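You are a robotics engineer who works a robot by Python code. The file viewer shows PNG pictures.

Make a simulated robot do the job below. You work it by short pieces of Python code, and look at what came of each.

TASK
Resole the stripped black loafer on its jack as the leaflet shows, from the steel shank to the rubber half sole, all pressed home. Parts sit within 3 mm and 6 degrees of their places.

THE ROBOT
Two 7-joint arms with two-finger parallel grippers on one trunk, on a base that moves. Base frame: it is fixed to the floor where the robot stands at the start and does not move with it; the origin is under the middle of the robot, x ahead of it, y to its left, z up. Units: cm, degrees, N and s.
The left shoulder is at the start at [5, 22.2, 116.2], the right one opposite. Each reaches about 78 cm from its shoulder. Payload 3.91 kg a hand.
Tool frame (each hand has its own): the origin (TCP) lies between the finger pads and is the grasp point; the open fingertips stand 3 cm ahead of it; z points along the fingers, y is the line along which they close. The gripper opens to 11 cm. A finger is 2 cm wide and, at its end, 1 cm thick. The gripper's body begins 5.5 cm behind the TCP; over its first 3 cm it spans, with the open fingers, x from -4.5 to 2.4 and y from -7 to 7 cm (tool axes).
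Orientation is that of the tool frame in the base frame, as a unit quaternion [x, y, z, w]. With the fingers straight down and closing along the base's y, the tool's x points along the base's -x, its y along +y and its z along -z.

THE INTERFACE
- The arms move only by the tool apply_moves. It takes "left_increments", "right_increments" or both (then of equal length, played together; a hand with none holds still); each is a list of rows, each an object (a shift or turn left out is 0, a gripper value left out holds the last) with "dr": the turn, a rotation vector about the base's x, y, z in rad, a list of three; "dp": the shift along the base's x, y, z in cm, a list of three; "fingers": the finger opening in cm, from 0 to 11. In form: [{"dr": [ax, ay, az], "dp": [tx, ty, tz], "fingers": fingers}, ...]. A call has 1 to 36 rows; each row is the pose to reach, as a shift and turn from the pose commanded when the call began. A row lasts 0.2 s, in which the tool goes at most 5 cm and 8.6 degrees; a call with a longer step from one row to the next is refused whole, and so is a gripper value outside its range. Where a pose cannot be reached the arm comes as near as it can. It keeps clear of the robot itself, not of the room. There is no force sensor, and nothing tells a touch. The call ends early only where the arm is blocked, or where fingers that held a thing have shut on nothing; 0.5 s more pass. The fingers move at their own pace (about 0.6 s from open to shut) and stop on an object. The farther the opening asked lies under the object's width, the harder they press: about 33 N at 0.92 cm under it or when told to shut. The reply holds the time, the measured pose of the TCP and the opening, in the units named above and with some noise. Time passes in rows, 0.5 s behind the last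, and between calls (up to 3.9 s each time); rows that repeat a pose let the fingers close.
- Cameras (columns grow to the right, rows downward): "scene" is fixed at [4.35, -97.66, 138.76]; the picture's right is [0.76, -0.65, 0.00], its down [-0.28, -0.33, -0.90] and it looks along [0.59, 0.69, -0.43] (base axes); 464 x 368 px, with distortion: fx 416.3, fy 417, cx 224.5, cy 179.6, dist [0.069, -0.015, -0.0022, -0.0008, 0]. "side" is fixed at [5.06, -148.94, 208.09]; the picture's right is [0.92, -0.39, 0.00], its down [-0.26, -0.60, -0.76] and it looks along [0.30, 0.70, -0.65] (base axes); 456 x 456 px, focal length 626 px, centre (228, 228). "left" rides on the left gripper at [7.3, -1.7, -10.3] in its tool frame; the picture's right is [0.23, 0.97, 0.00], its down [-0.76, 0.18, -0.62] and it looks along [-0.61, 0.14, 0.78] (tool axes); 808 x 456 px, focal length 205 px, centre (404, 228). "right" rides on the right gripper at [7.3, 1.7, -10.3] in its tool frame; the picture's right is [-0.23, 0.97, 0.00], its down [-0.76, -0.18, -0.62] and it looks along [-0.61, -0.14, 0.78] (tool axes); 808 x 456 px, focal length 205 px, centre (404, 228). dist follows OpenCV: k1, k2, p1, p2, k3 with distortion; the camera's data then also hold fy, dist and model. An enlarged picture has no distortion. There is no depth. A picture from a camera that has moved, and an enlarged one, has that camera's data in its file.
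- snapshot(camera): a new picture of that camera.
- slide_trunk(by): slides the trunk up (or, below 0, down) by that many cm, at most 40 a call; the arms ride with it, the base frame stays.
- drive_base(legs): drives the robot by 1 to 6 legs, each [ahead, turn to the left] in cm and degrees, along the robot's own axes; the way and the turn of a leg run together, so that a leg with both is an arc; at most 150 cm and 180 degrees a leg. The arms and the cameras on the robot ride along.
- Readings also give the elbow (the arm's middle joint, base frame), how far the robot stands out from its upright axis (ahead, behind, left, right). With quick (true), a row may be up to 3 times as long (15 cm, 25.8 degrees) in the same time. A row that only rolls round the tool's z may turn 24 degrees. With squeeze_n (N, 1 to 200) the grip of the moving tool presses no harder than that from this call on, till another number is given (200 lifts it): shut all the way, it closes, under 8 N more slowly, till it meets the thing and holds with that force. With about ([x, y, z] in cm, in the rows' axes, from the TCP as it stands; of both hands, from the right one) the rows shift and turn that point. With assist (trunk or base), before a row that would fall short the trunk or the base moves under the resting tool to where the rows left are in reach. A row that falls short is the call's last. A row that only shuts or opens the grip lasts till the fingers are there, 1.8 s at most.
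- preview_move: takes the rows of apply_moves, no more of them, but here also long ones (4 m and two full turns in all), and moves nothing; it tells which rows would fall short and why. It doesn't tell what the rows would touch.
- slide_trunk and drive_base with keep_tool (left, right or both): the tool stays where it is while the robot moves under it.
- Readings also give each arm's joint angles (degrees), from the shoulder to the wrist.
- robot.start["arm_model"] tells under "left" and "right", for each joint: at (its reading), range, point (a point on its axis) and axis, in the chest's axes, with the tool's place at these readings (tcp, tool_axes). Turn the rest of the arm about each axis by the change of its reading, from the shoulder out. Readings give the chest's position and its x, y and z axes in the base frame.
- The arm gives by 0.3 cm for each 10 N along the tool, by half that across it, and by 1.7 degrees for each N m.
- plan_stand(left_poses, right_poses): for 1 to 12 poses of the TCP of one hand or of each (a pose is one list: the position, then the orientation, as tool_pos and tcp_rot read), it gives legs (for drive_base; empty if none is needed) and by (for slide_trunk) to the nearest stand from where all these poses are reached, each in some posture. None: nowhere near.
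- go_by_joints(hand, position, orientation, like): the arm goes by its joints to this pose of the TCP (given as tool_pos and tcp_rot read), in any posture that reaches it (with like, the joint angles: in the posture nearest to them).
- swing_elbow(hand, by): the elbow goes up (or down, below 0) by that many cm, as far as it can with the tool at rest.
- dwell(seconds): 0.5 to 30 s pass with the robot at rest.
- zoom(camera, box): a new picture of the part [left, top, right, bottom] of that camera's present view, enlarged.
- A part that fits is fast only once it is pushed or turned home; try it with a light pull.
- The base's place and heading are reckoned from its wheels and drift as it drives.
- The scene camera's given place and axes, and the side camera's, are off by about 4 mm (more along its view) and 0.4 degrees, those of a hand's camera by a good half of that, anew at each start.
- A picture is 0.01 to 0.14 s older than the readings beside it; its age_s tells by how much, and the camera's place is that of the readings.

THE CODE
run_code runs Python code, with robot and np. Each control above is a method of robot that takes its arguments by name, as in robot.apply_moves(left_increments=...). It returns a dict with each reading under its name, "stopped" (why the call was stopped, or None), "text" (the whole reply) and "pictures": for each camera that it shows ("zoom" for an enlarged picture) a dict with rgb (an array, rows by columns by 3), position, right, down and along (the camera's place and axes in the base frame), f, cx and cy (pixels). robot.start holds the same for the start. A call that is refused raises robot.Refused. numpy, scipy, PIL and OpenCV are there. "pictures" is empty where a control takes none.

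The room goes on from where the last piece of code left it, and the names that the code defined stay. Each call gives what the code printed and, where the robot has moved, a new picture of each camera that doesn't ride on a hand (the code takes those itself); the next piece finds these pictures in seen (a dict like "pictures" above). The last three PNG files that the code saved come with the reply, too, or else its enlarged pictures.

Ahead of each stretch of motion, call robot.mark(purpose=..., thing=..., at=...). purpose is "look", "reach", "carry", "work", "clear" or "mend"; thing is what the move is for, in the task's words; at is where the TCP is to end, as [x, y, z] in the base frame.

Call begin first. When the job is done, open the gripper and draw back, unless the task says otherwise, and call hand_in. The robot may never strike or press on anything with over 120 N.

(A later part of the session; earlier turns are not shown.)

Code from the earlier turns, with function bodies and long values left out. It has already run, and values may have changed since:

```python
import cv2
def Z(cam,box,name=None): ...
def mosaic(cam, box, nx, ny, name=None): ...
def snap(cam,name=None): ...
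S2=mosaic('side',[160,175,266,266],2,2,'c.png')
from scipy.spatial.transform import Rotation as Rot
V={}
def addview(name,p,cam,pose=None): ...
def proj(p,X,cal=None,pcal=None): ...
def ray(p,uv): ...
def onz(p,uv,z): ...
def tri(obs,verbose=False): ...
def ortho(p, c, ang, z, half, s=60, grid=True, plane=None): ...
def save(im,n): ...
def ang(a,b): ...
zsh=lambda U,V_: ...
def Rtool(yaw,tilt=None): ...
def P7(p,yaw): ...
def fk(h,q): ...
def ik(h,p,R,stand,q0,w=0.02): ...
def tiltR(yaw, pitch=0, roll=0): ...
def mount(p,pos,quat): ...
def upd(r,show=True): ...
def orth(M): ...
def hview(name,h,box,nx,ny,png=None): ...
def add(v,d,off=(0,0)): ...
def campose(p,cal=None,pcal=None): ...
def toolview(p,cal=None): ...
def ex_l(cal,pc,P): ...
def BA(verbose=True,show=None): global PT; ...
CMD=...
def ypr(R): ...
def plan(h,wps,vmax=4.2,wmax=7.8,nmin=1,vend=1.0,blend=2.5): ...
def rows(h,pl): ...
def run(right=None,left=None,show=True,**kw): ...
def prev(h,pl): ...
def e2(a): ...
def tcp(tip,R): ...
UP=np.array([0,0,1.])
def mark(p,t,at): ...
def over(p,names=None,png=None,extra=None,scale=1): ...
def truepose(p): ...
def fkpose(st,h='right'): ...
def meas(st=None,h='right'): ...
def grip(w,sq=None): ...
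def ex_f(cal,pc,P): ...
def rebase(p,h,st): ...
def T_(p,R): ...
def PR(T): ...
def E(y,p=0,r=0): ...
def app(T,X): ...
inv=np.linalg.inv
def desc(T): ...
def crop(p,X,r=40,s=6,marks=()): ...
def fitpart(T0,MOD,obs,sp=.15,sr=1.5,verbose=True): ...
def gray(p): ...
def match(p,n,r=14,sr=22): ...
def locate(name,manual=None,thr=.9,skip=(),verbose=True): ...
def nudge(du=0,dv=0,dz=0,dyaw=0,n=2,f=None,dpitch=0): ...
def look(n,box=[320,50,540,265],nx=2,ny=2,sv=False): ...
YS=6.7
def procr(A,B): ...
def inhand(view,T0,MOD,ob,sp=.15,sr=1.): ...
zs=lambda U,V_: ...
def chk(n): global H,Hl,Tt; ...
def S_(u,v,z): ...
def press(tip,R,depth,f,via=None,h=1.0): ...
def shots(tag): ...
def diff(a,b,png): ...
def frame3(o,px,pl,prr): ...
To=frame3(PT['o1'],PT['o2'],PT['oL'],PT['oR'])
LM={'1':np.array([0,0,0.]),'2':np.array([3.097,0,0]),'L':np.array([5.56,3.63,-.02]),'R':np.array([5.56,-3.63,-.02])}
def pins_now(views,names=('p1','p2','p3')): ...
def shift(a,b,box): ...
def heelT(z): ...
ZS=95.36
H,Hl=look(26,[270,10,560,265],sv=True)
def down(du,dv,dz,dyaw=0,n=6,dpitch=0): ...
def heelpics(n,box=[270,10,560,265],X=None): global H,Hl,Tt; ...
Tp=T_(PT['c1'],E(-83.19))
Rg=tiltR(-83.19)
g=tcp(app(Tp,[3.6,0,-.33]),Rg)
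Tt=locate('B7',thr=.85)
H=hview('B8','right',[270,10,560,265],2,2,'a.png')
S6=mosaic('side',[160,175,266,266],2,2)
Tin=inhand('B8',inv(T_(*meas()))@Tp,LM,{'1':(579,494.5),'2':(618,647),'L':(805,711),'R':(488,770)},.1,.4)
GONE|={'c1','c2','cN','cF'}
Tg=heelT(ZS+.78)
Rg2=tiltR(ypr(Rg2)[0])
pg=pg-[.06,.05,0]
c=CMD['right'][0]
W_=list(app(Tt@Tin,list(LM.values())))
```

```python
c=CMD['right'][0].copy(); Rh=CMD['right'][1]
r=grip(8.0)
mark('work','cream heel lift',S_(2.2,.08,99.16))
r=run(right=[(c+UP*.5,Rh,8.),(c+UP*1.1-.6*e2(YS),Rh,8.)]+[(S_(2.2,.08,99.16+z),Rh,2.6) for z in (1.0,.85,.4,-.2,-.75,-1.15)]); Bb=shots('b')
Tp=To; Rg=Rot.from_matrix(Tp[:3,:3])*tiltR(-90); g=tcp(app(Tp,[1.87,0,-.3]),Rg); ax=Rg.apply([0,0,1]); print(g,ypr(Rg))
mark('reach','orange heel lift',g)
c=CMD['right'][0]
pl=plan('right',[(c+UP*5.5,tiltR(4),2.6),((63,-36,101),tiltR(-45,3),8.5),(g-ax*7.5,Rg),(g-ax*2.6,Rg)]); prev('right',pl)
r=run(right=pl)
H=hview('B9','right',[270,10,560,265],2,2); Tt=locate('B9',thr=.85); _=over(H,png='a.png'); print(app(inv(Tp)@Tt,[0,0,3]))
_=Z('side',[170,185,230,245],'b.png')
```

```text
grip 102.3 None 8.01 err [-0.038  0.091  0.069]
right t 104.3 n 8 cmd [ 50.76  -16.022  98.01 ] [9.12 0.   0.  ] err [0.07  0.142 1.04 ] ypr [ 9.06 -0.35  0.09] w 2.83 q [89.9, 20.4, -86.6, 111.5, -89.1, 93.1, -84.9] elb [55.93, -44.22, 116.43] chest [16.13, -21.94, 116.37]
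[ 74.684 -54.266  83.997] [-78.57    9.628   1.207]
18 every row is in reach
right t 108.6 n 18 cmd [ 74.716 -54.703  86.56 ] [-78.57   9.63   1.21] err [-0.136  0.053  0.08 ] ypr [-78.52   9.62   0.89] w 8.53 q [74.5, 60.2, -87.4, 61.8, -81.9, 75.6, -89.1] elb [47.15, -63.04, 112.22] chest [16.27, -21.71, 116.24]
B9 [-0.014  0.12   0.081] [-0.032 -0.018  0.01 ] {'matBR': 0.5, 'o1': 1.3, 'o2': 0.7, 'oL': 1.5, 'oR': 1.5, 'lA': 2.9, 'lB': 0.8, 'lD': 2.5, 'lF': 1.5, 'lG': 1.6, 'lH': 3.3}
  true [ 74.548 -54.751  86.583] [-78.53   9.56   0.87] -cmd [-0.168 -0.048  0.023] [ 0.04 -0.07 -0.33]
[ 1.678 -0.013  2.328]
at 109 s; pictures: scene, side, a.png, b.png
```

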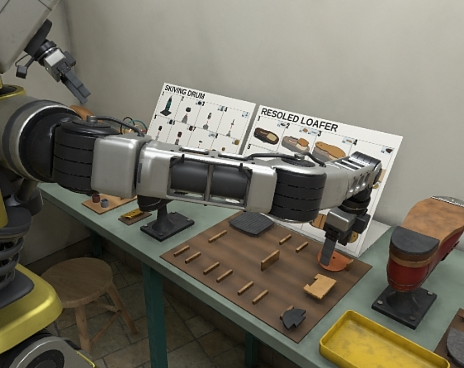

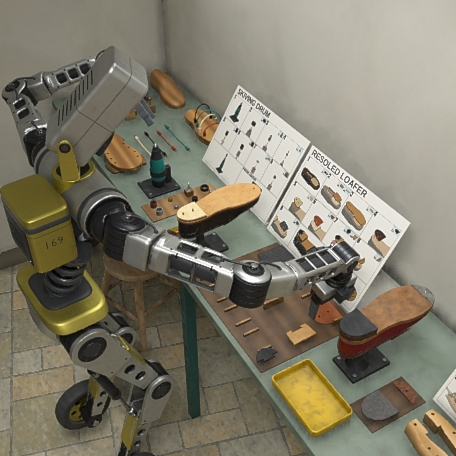

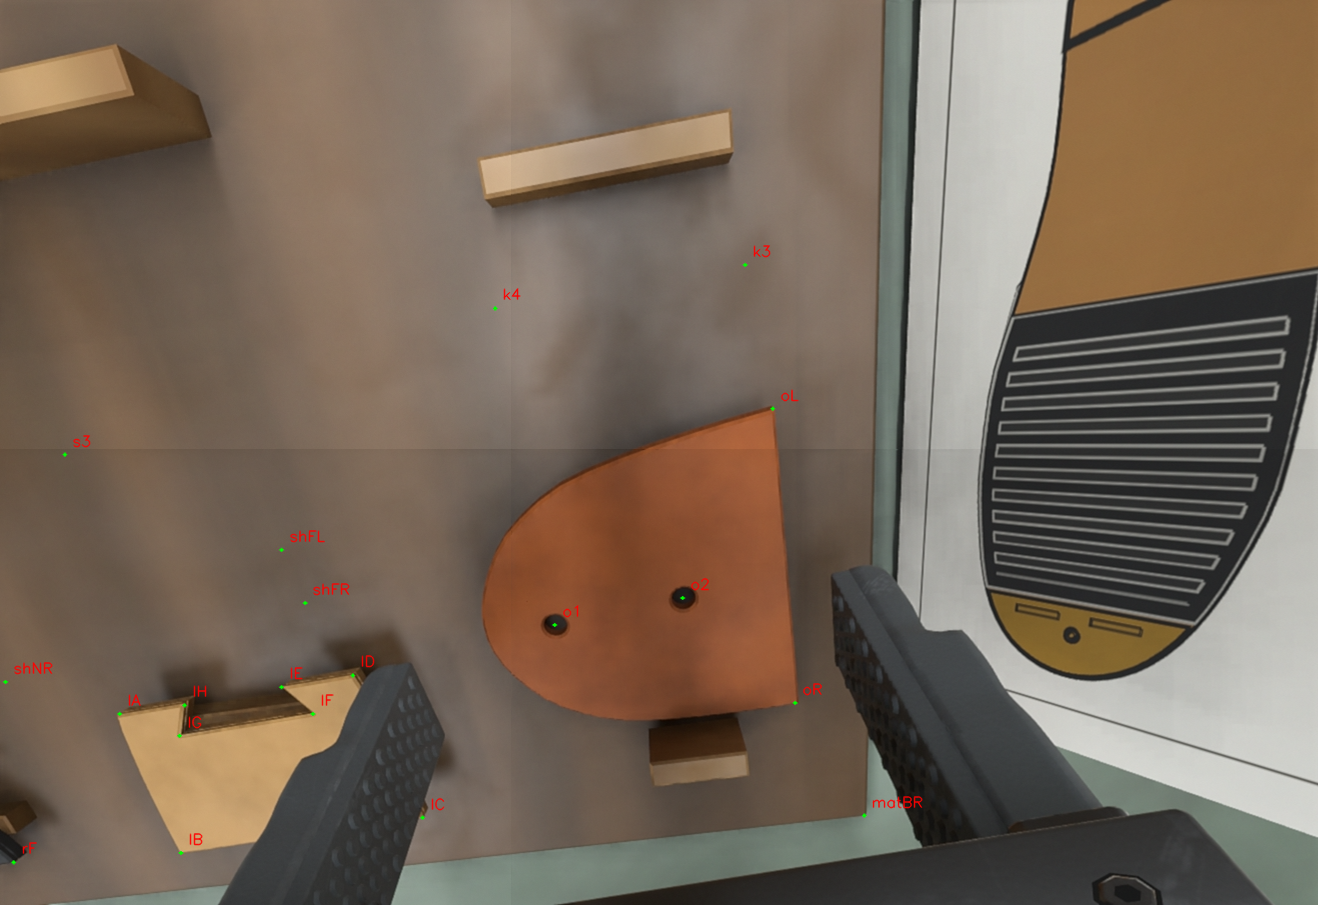

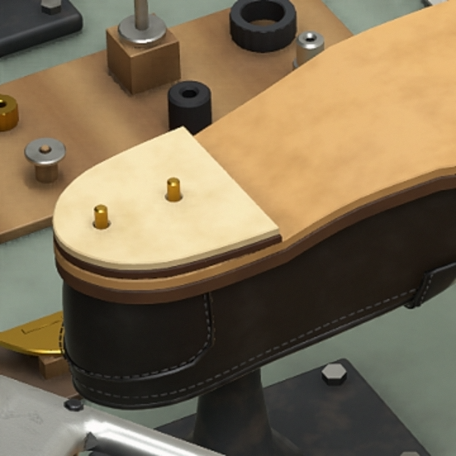

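```python
def onplane(p,uv,T,z=0):
    C,d=ray(p,uv); Ti=inv(T); C=app(Ti,C); d=d@Ti[:3,:3].T; return C+d*((z-C[2])/d[...,2])[...,None]
print(onplane(H,[(483,615),(486,635),(773,407),(797,703),(555,625),(683,598)],Tp))
r=run(right=plan('right',[(g+[.08,0,0],Rg,8.1)],nmin=4,vend=.6))
r=grip(0,22)
H=hview('B10','right',[270,10,560,265],2,2,'a.png'); Tt=locate('B10',thr=.85,skip=('o1','o2','oL','oR')); print(app(inv(Tp)@Tt,[0,0,3]))
S6=mosaic('side',[160,175,266,266],2,2); addview('S6',S6,'side')
print('heel stitch',shift(S2,S6,(150,480,350,580)),'buckle',shift(S2,S6,(520,390,700,480)))
_=Z('scene',[300,225,365,280],'b.png')
```

```text
[[-1.576  0.614 -0.   ]
 [-1.685  0.099  0.   ]
 [ 5.537  3.585 -0.   ]
 [ 5.47  -3.539  0.   ]
 [ 0.012 -0.017  0.   ]
 [ 3.109 -0.015 -0.   ]]
right t 109.7 n 4 cmd [ 74.764 -54.266  83.997] [-78.57   9.63   1.21] err [-0.224  0.006  0.113] ypr [-78.53   9.7    0.81] w 8.11 q [71.7, 58.2, -87.6, 59.7, -81.7, 72.6, -89.8] elb [47.45, -62.39, 110.79] chest [16.27, -21.7, 116.24]
grip 110.6 None 7.12 err [-0.165  0.15   0.07 ]
B10 [0.019 0.027 0.067] [-0.009  0.023  0.013] {'lA': 2.8, 'lD': 2.6, 'lE': 7.8, 'lF': 2.5, 'lG': 2.9, 'lH': 3.4}
  true [ 74.621 -54.174  84.023] [-78.5    9.58   0.91] -cmd [-0.143  0.092  0.026] [ 0.07 -0.05 -0.3 ]
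[ 1.811  0.103 -0.291]
heel stitch (array([-0.419, -0.962]), 0.922) buckle (array([-0.336, -0.585]), 1.0)
at 111 s; pictures: scene, side, a.png, b.png
```

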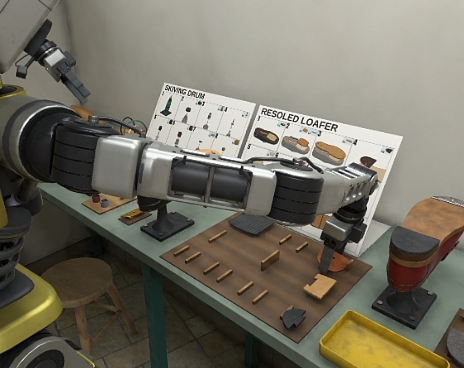

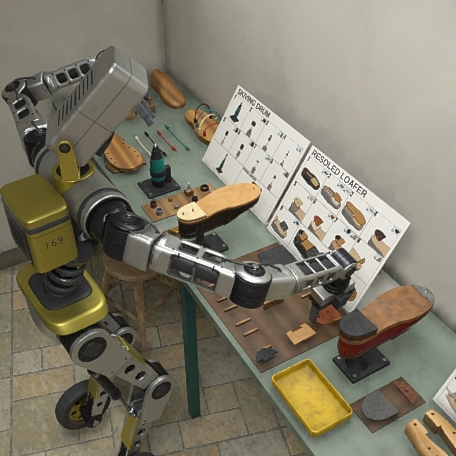

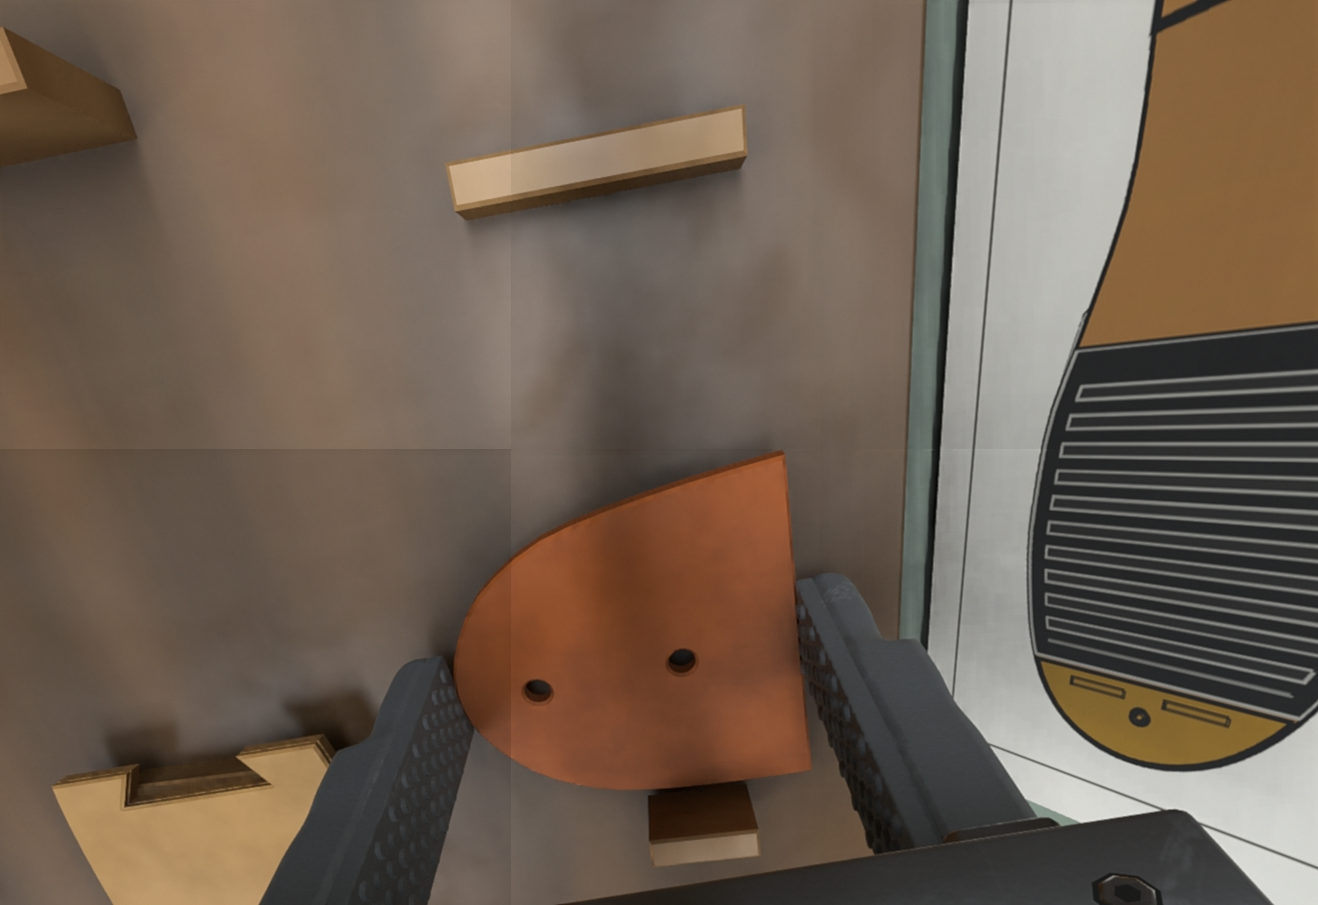

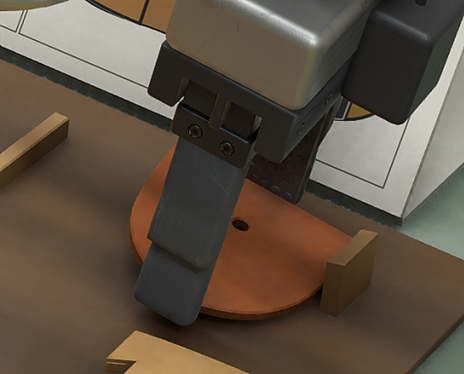

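```python
LM['L']=np.array([5.52,3.58,-.02]); LM['R']=np.array([5.46,-3.55,-.02])
Tin=inhand('B10',inv(Tt)@Tp,LM,{'1':(538,691.5),'2':(682,661.5),'L':(785,452),'R':(812,769)},.1,.4); print(desc(Tin)); GONE|={'o1','o2','oL','oR'}
Tg=heelT(ZS+1.12); pg,Rg2=PR(Tg@inv(Tin)); print(ypr(Rg2)); Rg2=tiltR(ypr(Rg2)[0]); pg=pg-[.0,.08,0]; print(pg,ypr(Rg2))
mark('carry','orange heel lift',pg)
c=CMD['right'][0]
pl=plan('right',[(c+[0,.8,5.5],Rg),((61,-33,102.5),tiltR(-81,1)),(pg+UP*5.2,Rg2),(pg+UP*1.6,Rg2)]); prev('right',pl)
r=run(right=pl)
heelpics(30); print(len(H['ob']),list(H['ob']))
W_=list(app(Tt@Tin,list(LM.values()))); _=over(H,[n for n in PT if n not in GONE],'b.png',{' '*i:X for i,X in enumerate(W_)}); _=over(Hl,[],'c.png',{' '*i:X for i,X in enumerate(W_)})
```

```text
fit d [-0.05 -0.02  0.05  0.27  0.21  0.57] sd [0.01 0.02 0.04 0.4  0.38 0.2 ] res [ 0.2 -0.5  0.6 -0.6 -0.3  0.  -0.5  1.3]
(array([-0.121, -1.862,  2.668]), array([  89.5 ,    0.1 , -179.68]))
[-81.757  -0.317  -0.099]
[ 50.439 -15.999  99.144] [-81.757   0.      0.   ]
17 every row is in reach
right t 114.5 n 17 cmd [ 50.439 -15.999 100.744] [-81.76   0.     0.  ] err [-0.109  0.129  0.036] ypr [-81.81  -0.01   0.16] w 7.11 q [94.1, 20.4, -87.1, 112.0, -85.0, 92.5, 6.5] elb [55.69, -44.48, 118.17] chest [16.2, -21.87, 116.11]
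  true [ 50.423 -15.945 100.783] [-81.7    0.     0.18] -cmd [-0.016  0.055  0.039] [0.06 0.   0.18]
(array([-0.006, -0.01 ,  1.629]), array([ 0.06, -0.29,  0.32]))
5 ['tp', 'boltNL', 'boltFL', 'tbNR', 'tbFR']
at 114 s; pictures: scene, side, a.png, b.png, c.png
```

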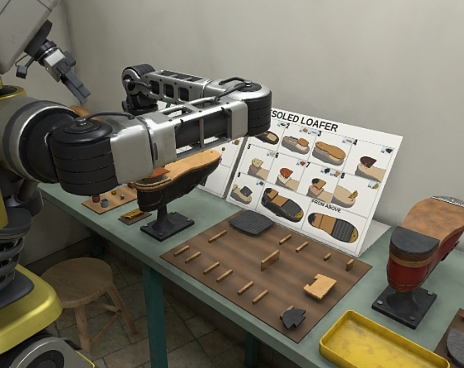

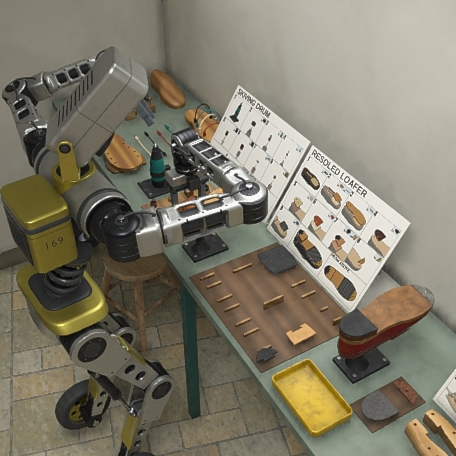

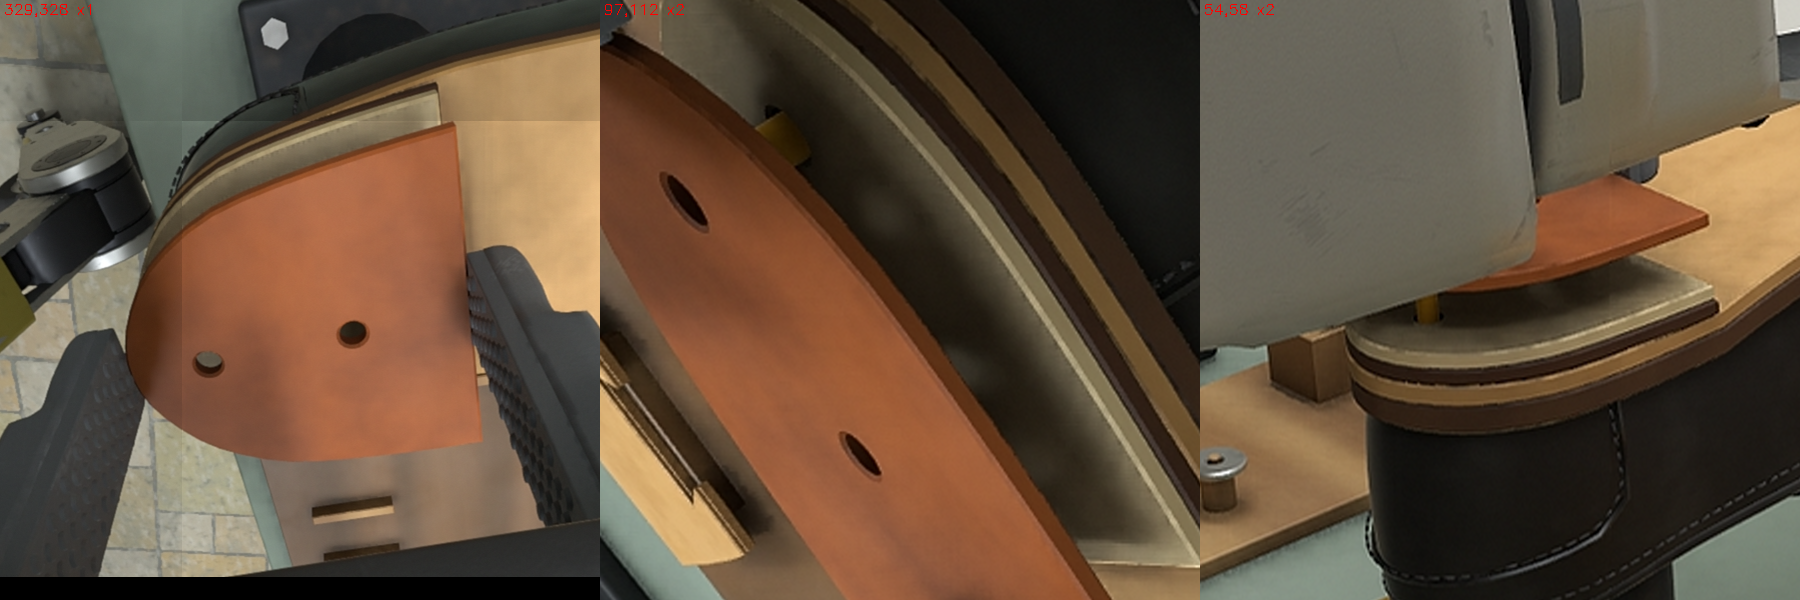

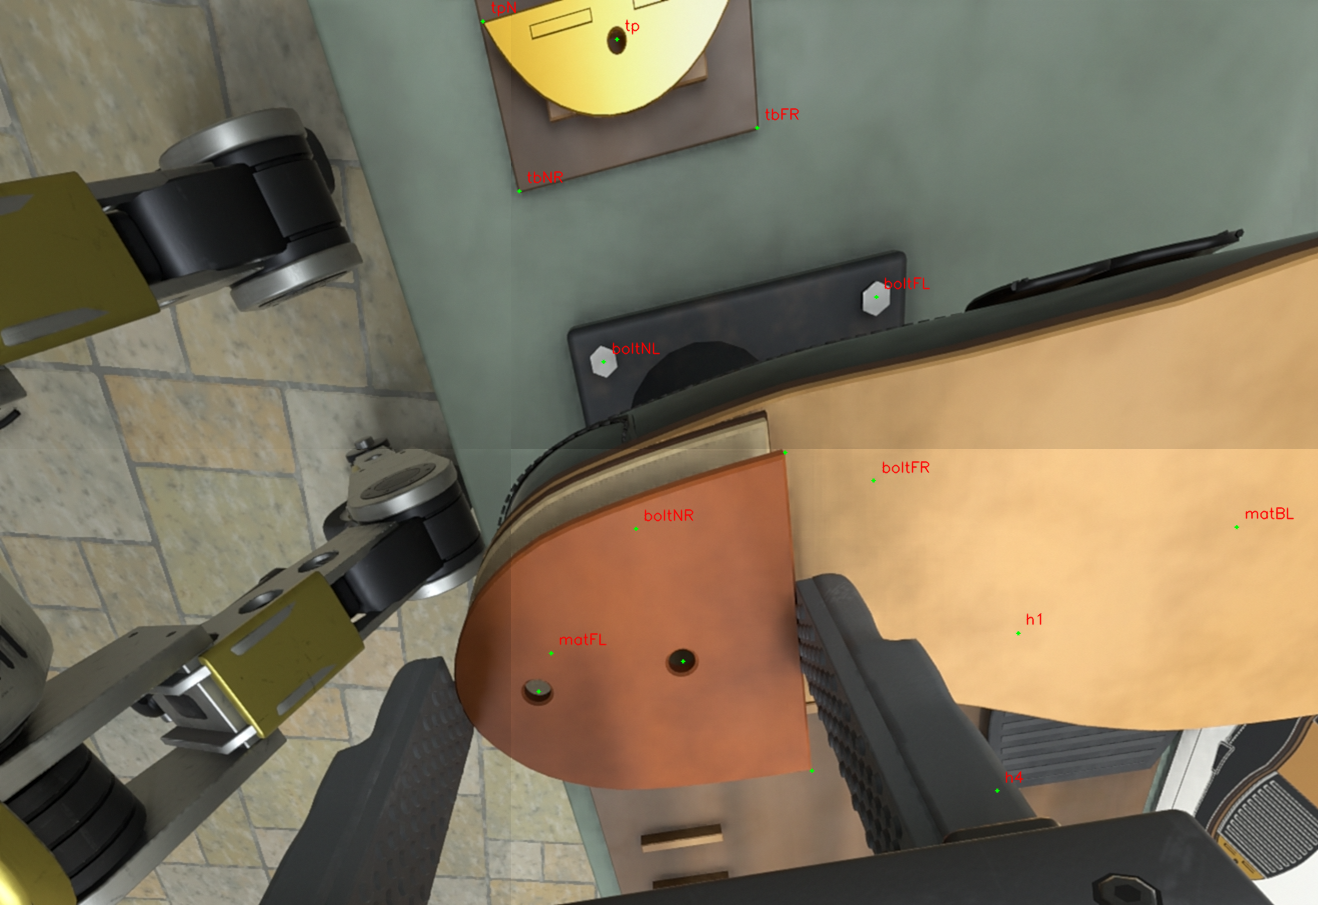

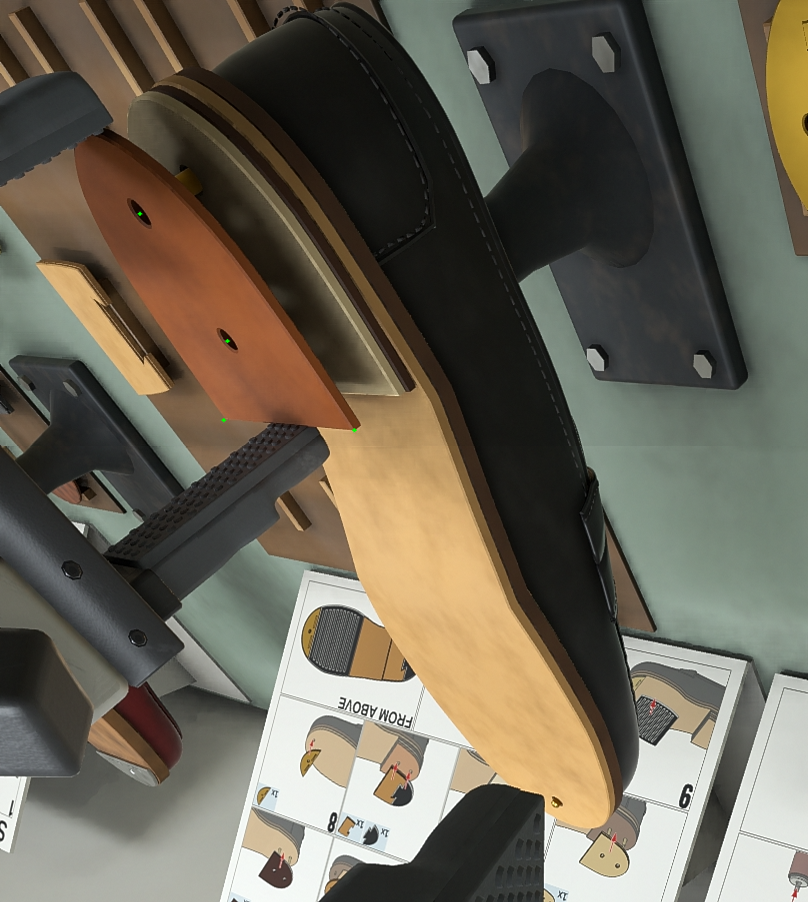

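```python
r=down(0,-.04,-1.58,n=5)
heelpics(31)
```

```text
right t 115.8 n 5 cmd [ 50.443 -16.039  99.164] [-81.76   0.     0.  ] err [-0.023  0.039  0.036] ypr [-81.73  -0.19   0.31] w 7.12 q [92.6, 20.4, -88.6, 112.4, -87.2, 91.4, 6.7] elb [55.85, -44.29, 117.47] chest [16.17, -21.87, 116.12]
  true [ 50.434 -16.026  99.235] [-81.64  -0.21   0.34] -cmd [-0.01   0.013  0.071] [ 0.11 -0.21  0.34]
(array([-0.   , -0.104,  0.076]), array([ 0.12, -0.44,  0.11]))
at 116 s; pictures: scene, side, a.png
```

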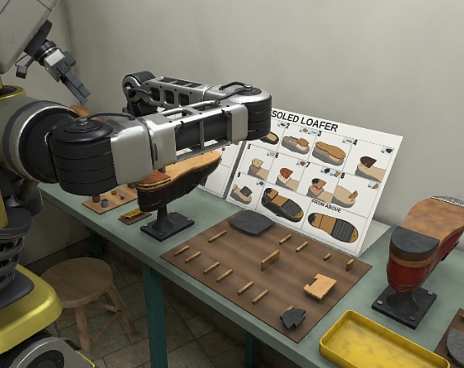

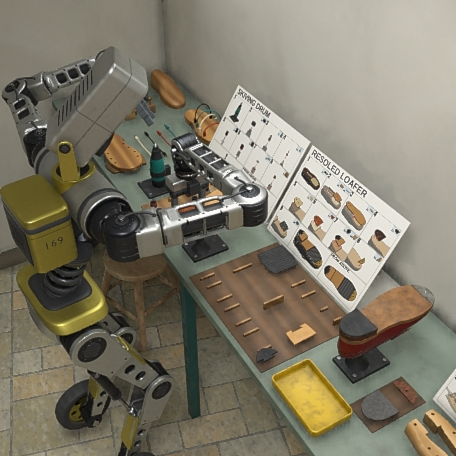

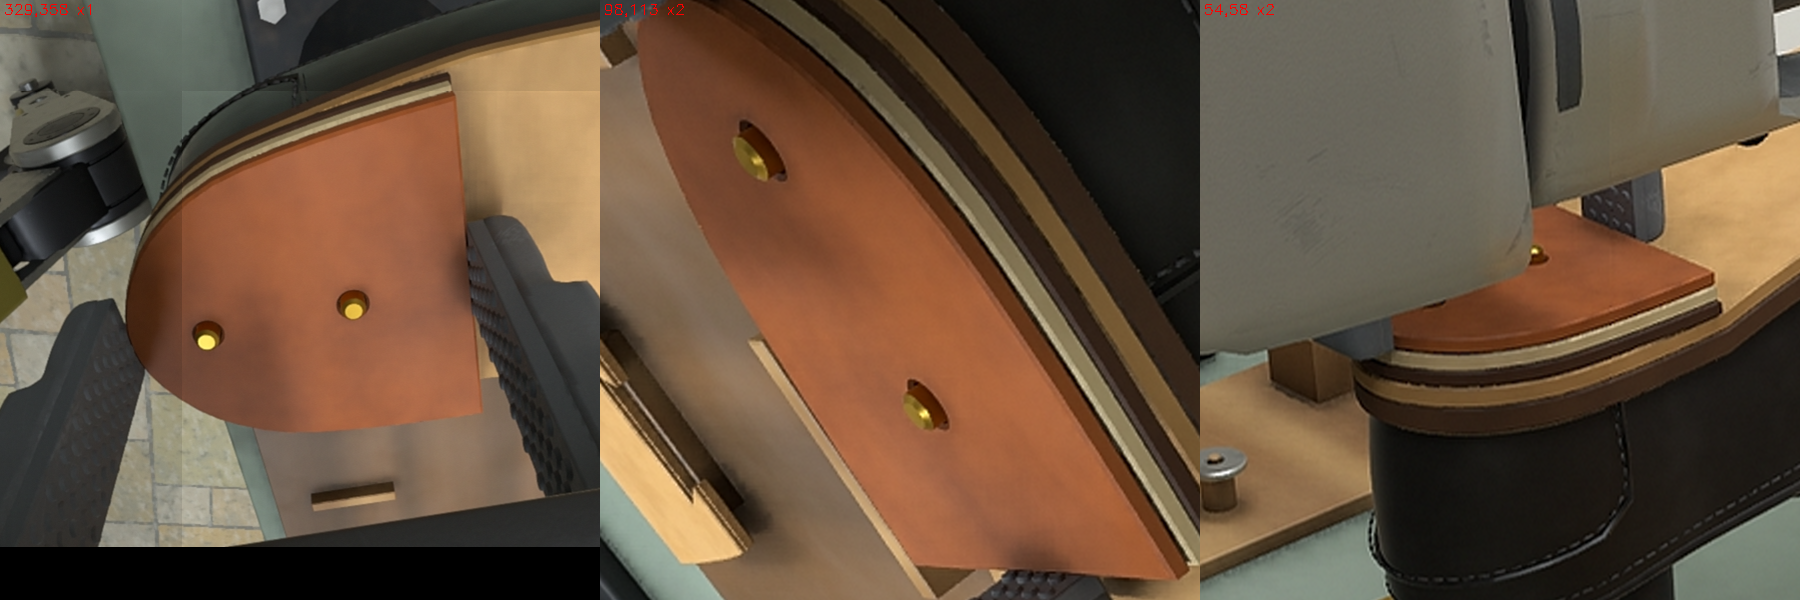

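```python
c=CMD['right'][0].copy(); Rh=CMD['right'][1]
r=grip(8.0)
mark('work','orange heel lift',S_(1.55,.03,99.5))
r=run(right=[(c+UP*.5,Rh,8.),(c+UP*1.2-.2*e2(YS),Rh,8.)]+[(S_(1.55,.03,99.5+z),Rh,4.3) for z in (1.0,.85,.4,-.2,-.75,-1.15)])
heelpics(32)
Tr=T_((PT['rN']+PT['rF'])/2,E(ang(PT['rN'],PT['rF'])-90)); Tl=T_((PT['lB']+PT['lC'])/2,E(ang(PT['lB'],PT['lC'])-90))
print(desc(Tr),{n:app(inv(Tr),PT[n]) for n in PT if n[0]=='r'}); print(desc(Tl),{n:app(inv(Tl),PT[n]) for n in PT if n[0]=='l'})
save(np.vstack([np.hstack([np.clip(ortho(V[v],Tr[:3,3],desc(Tr)[1][0],Tr[2,3],(-3.6,1.6,-3.6,3.6),90,False)*1.8,0,255).astype(np.uint8)//2+ortho(V[v],Tr[:3,3],desc(Tr)[1][0],Tr[2,3],(-3.6,1.6,-3.6,3.6),90)//2 for v in ('A1','HR3','M2','M1')]),np.hstack([ortho(V[v],Tl[:3,3],desc(Tl)[1][0],Tl[2,3],(-4.7,.5,-3.8,3.8),90) for v in ('B9','HR3','M2','M1')])]),'b.png')
```

```text
grip 116.4 None 8.03 err [-0.041  0.031 -0.067]
right t 118.3 n 8 cmd [ 50.12  -16.147  98.35 ] [-81.76   0.     0.  ] err [-0.13   0.037  1.26 ] ypr [-81.65  -0.09   0.07] w 4.56 q [93.1, 20.6, -89.0, 112.8, -86.5, 90.8, 6.8] elb [55.71, -44.42, 117.96] chest [16.13, -22.01, 116.38]
  true [ 50.067 -16.119  99.583] [-81.56  -0.04   0.09] -cmd [-0.053  0.029  1.233] [ 0.19 -0.04  0.09]
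(array([-0.388, -0.134,  0.432]), array([ 0.19, -0.19,  0.28]))
(array([ 53.97 , -61.067,  81.751]), array([-81.56,   0.  ,   0.  ])) {'rN': array([ 0.   , -3.093, -0.034]), 'rnN': array([ 0.031, -1.234,  0.065]), 'rtN': array([ 0.819, -1.688, -0.009]), 'rtF': array([0.793, 1.681, 0.028]), 'rnF': array([0.049, 1.249, 0.02 ]), 'rF': array([0.   , 3.093, 0.034])}
(array([ 65.442, -59.807,  81.782]), array([-81.21,   0.  ,   0.  ])) {'lA': array([-4.206, -3.113, -0.085]), 'lB': array([ 0.   , -3.535, -0.002]), 'lC': array([-0.   ,  3.535,  0.002]), 'lD': array([-4.2  ,  3.133, -0.004]), 'lE': array([-4.214,  1.298,  0.01 ]), 'lF': array([-3.403,  1.783,  0.006]), 'lG': array([-3.42 , -1.804,  0.035]), 'lH': array([-4.163, -1.319, -0.02 ])}
at 118 s; pictures: scene, side, a.png, b.png
```

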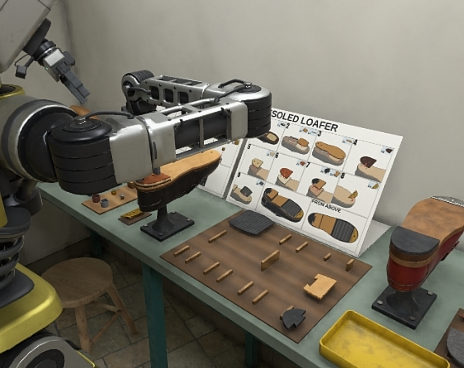

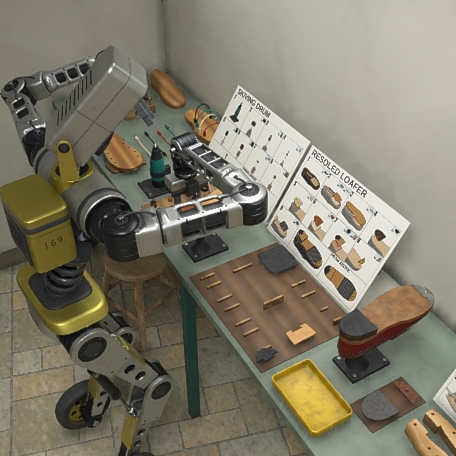

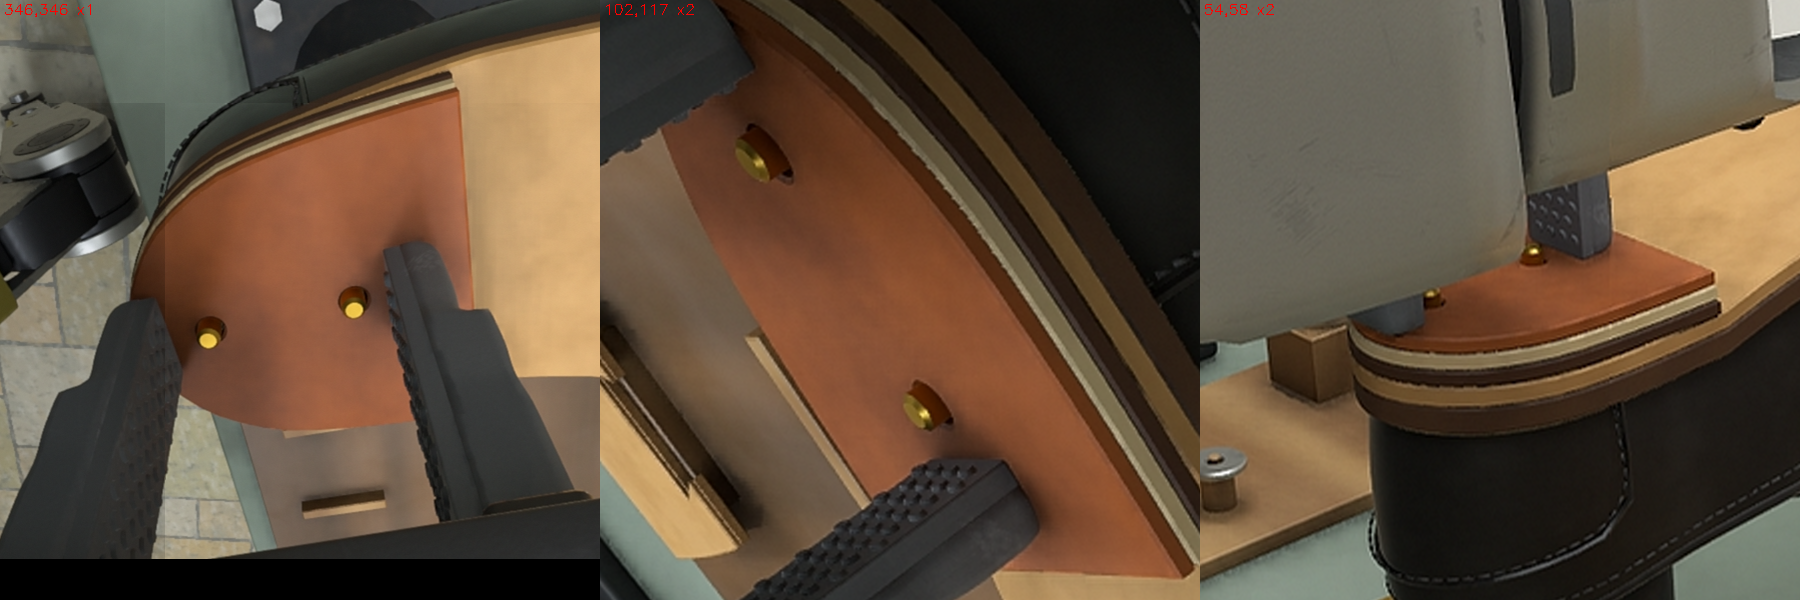

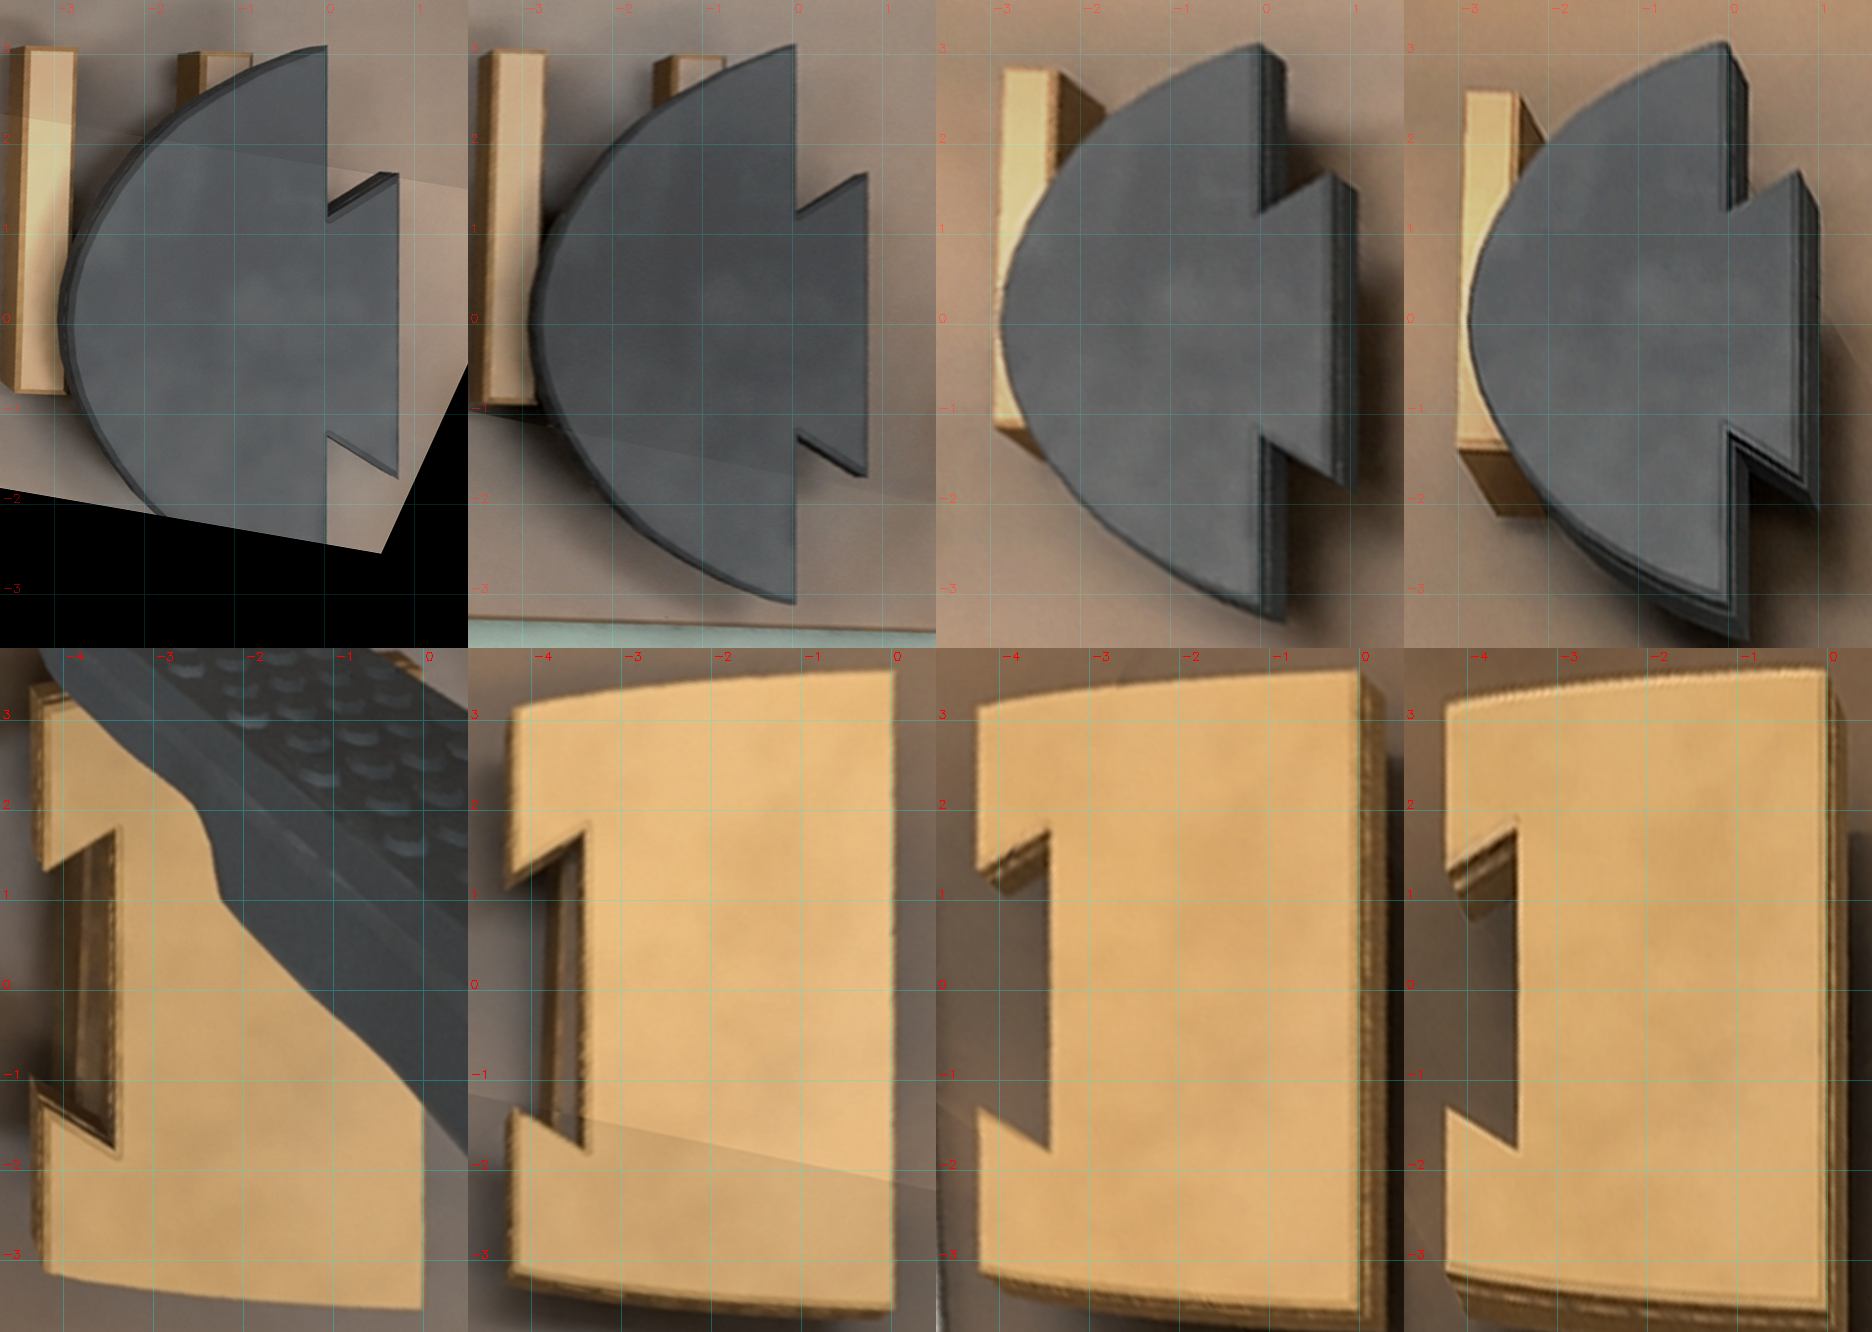

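```python
Tp=Tr; yr=desc(Tr)[1][0]; Rg=tiltR(yr-90); tip=app(Tp,[-1.03,0,0]); tip[2]=81.42; g=tcp(tip,Rg)
mark('reach','rubber heel tip',g)
c=CMD['right'][0]
pl=plan('right',[(c+UP*5.5,tiltR(-86),4.3),((52,-38,101),tiltR(-135),4.7),(g+UP*7.5,Rg),(g+UP*2.3,Rg)]); prev('right',pl)
r=run(right=pl)
H=hview('B11','right',[270,10,560,265],2,2); Tt=locate('B11',thr=.8); _=over(H,[n for n in PT if n not in GONE],png='a.png'); print(app(inv(Tp)@Tt,[0,0,3]))
S6=mosaic('side',[160,175,266,266],2,2,'b.png'); addview('S6',S6,'side')
print('heel stitch',shift(S2,S6,(150,480,350,580)),'buckle',shift(S2,S6,(520,390,700,480)))
Hl=hview('LP33','left',[235,2,365,190],1,2); locate('LP33')
save(np.hstack([crop(v,PT[n],25,6,[PT[n]]) for v in (S6,Hl,V['A32']) for n in ('p1','p2')]),'c.png')
```

```text
18 every row is in reach
right t 122.3 n 18 cmd [ 53.819 -60.048  86.72 ] [-171.56    0.      0.  ] err [0.071 0.038 0.02 ] ypr [-171.74   -0.33   -0.25] w 4.66 q [80.7, 99.3, -103.2, 115.6, -98.4, 69.4, 22.3] elb [29.77, -71.99, 115.94] chest [16.16, -21.88, 116.14]
B11 [-0.054  0.056 -0.058] [ 0.03  -0.006 -0.042] {'lA': 3.2, 'lB': 0.5, 'lG': 0.6, 'lH': 4.6, 'rN': 1.7, 'rtN': 0.7, 'rtF': 4.5, 'rF': 8.5}
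  true [ 53.874 -59.919  86.78 ] [-171.62   -0.25   -0.24] -cmd [0.056 0.129 0.06 ] [-0.06 -0.25 -0.24]
[-1.162  0.061  2.029]
heel stitch (array([0.551, 0.386]), 0.995) buckle (array([0.511, 0.15 ]), 1.0)
LP33 [0.016 0.062 0.061] [-0.018 -0.063 -0.001] {'matBR': 1.6, 'matBL': 0.6, 'boltNL': 0.7, 'boltFL': 0.3, 'boltFR': 0.7, 'boltNR': 1.1, 'lA': 4.2, 'lD': 0.5, 'lF': 1.0, 'lG': 1.6, 'tbFR': 1.7}
at 122 s; pictures: scene, side, a.png, b.png, c.png
```

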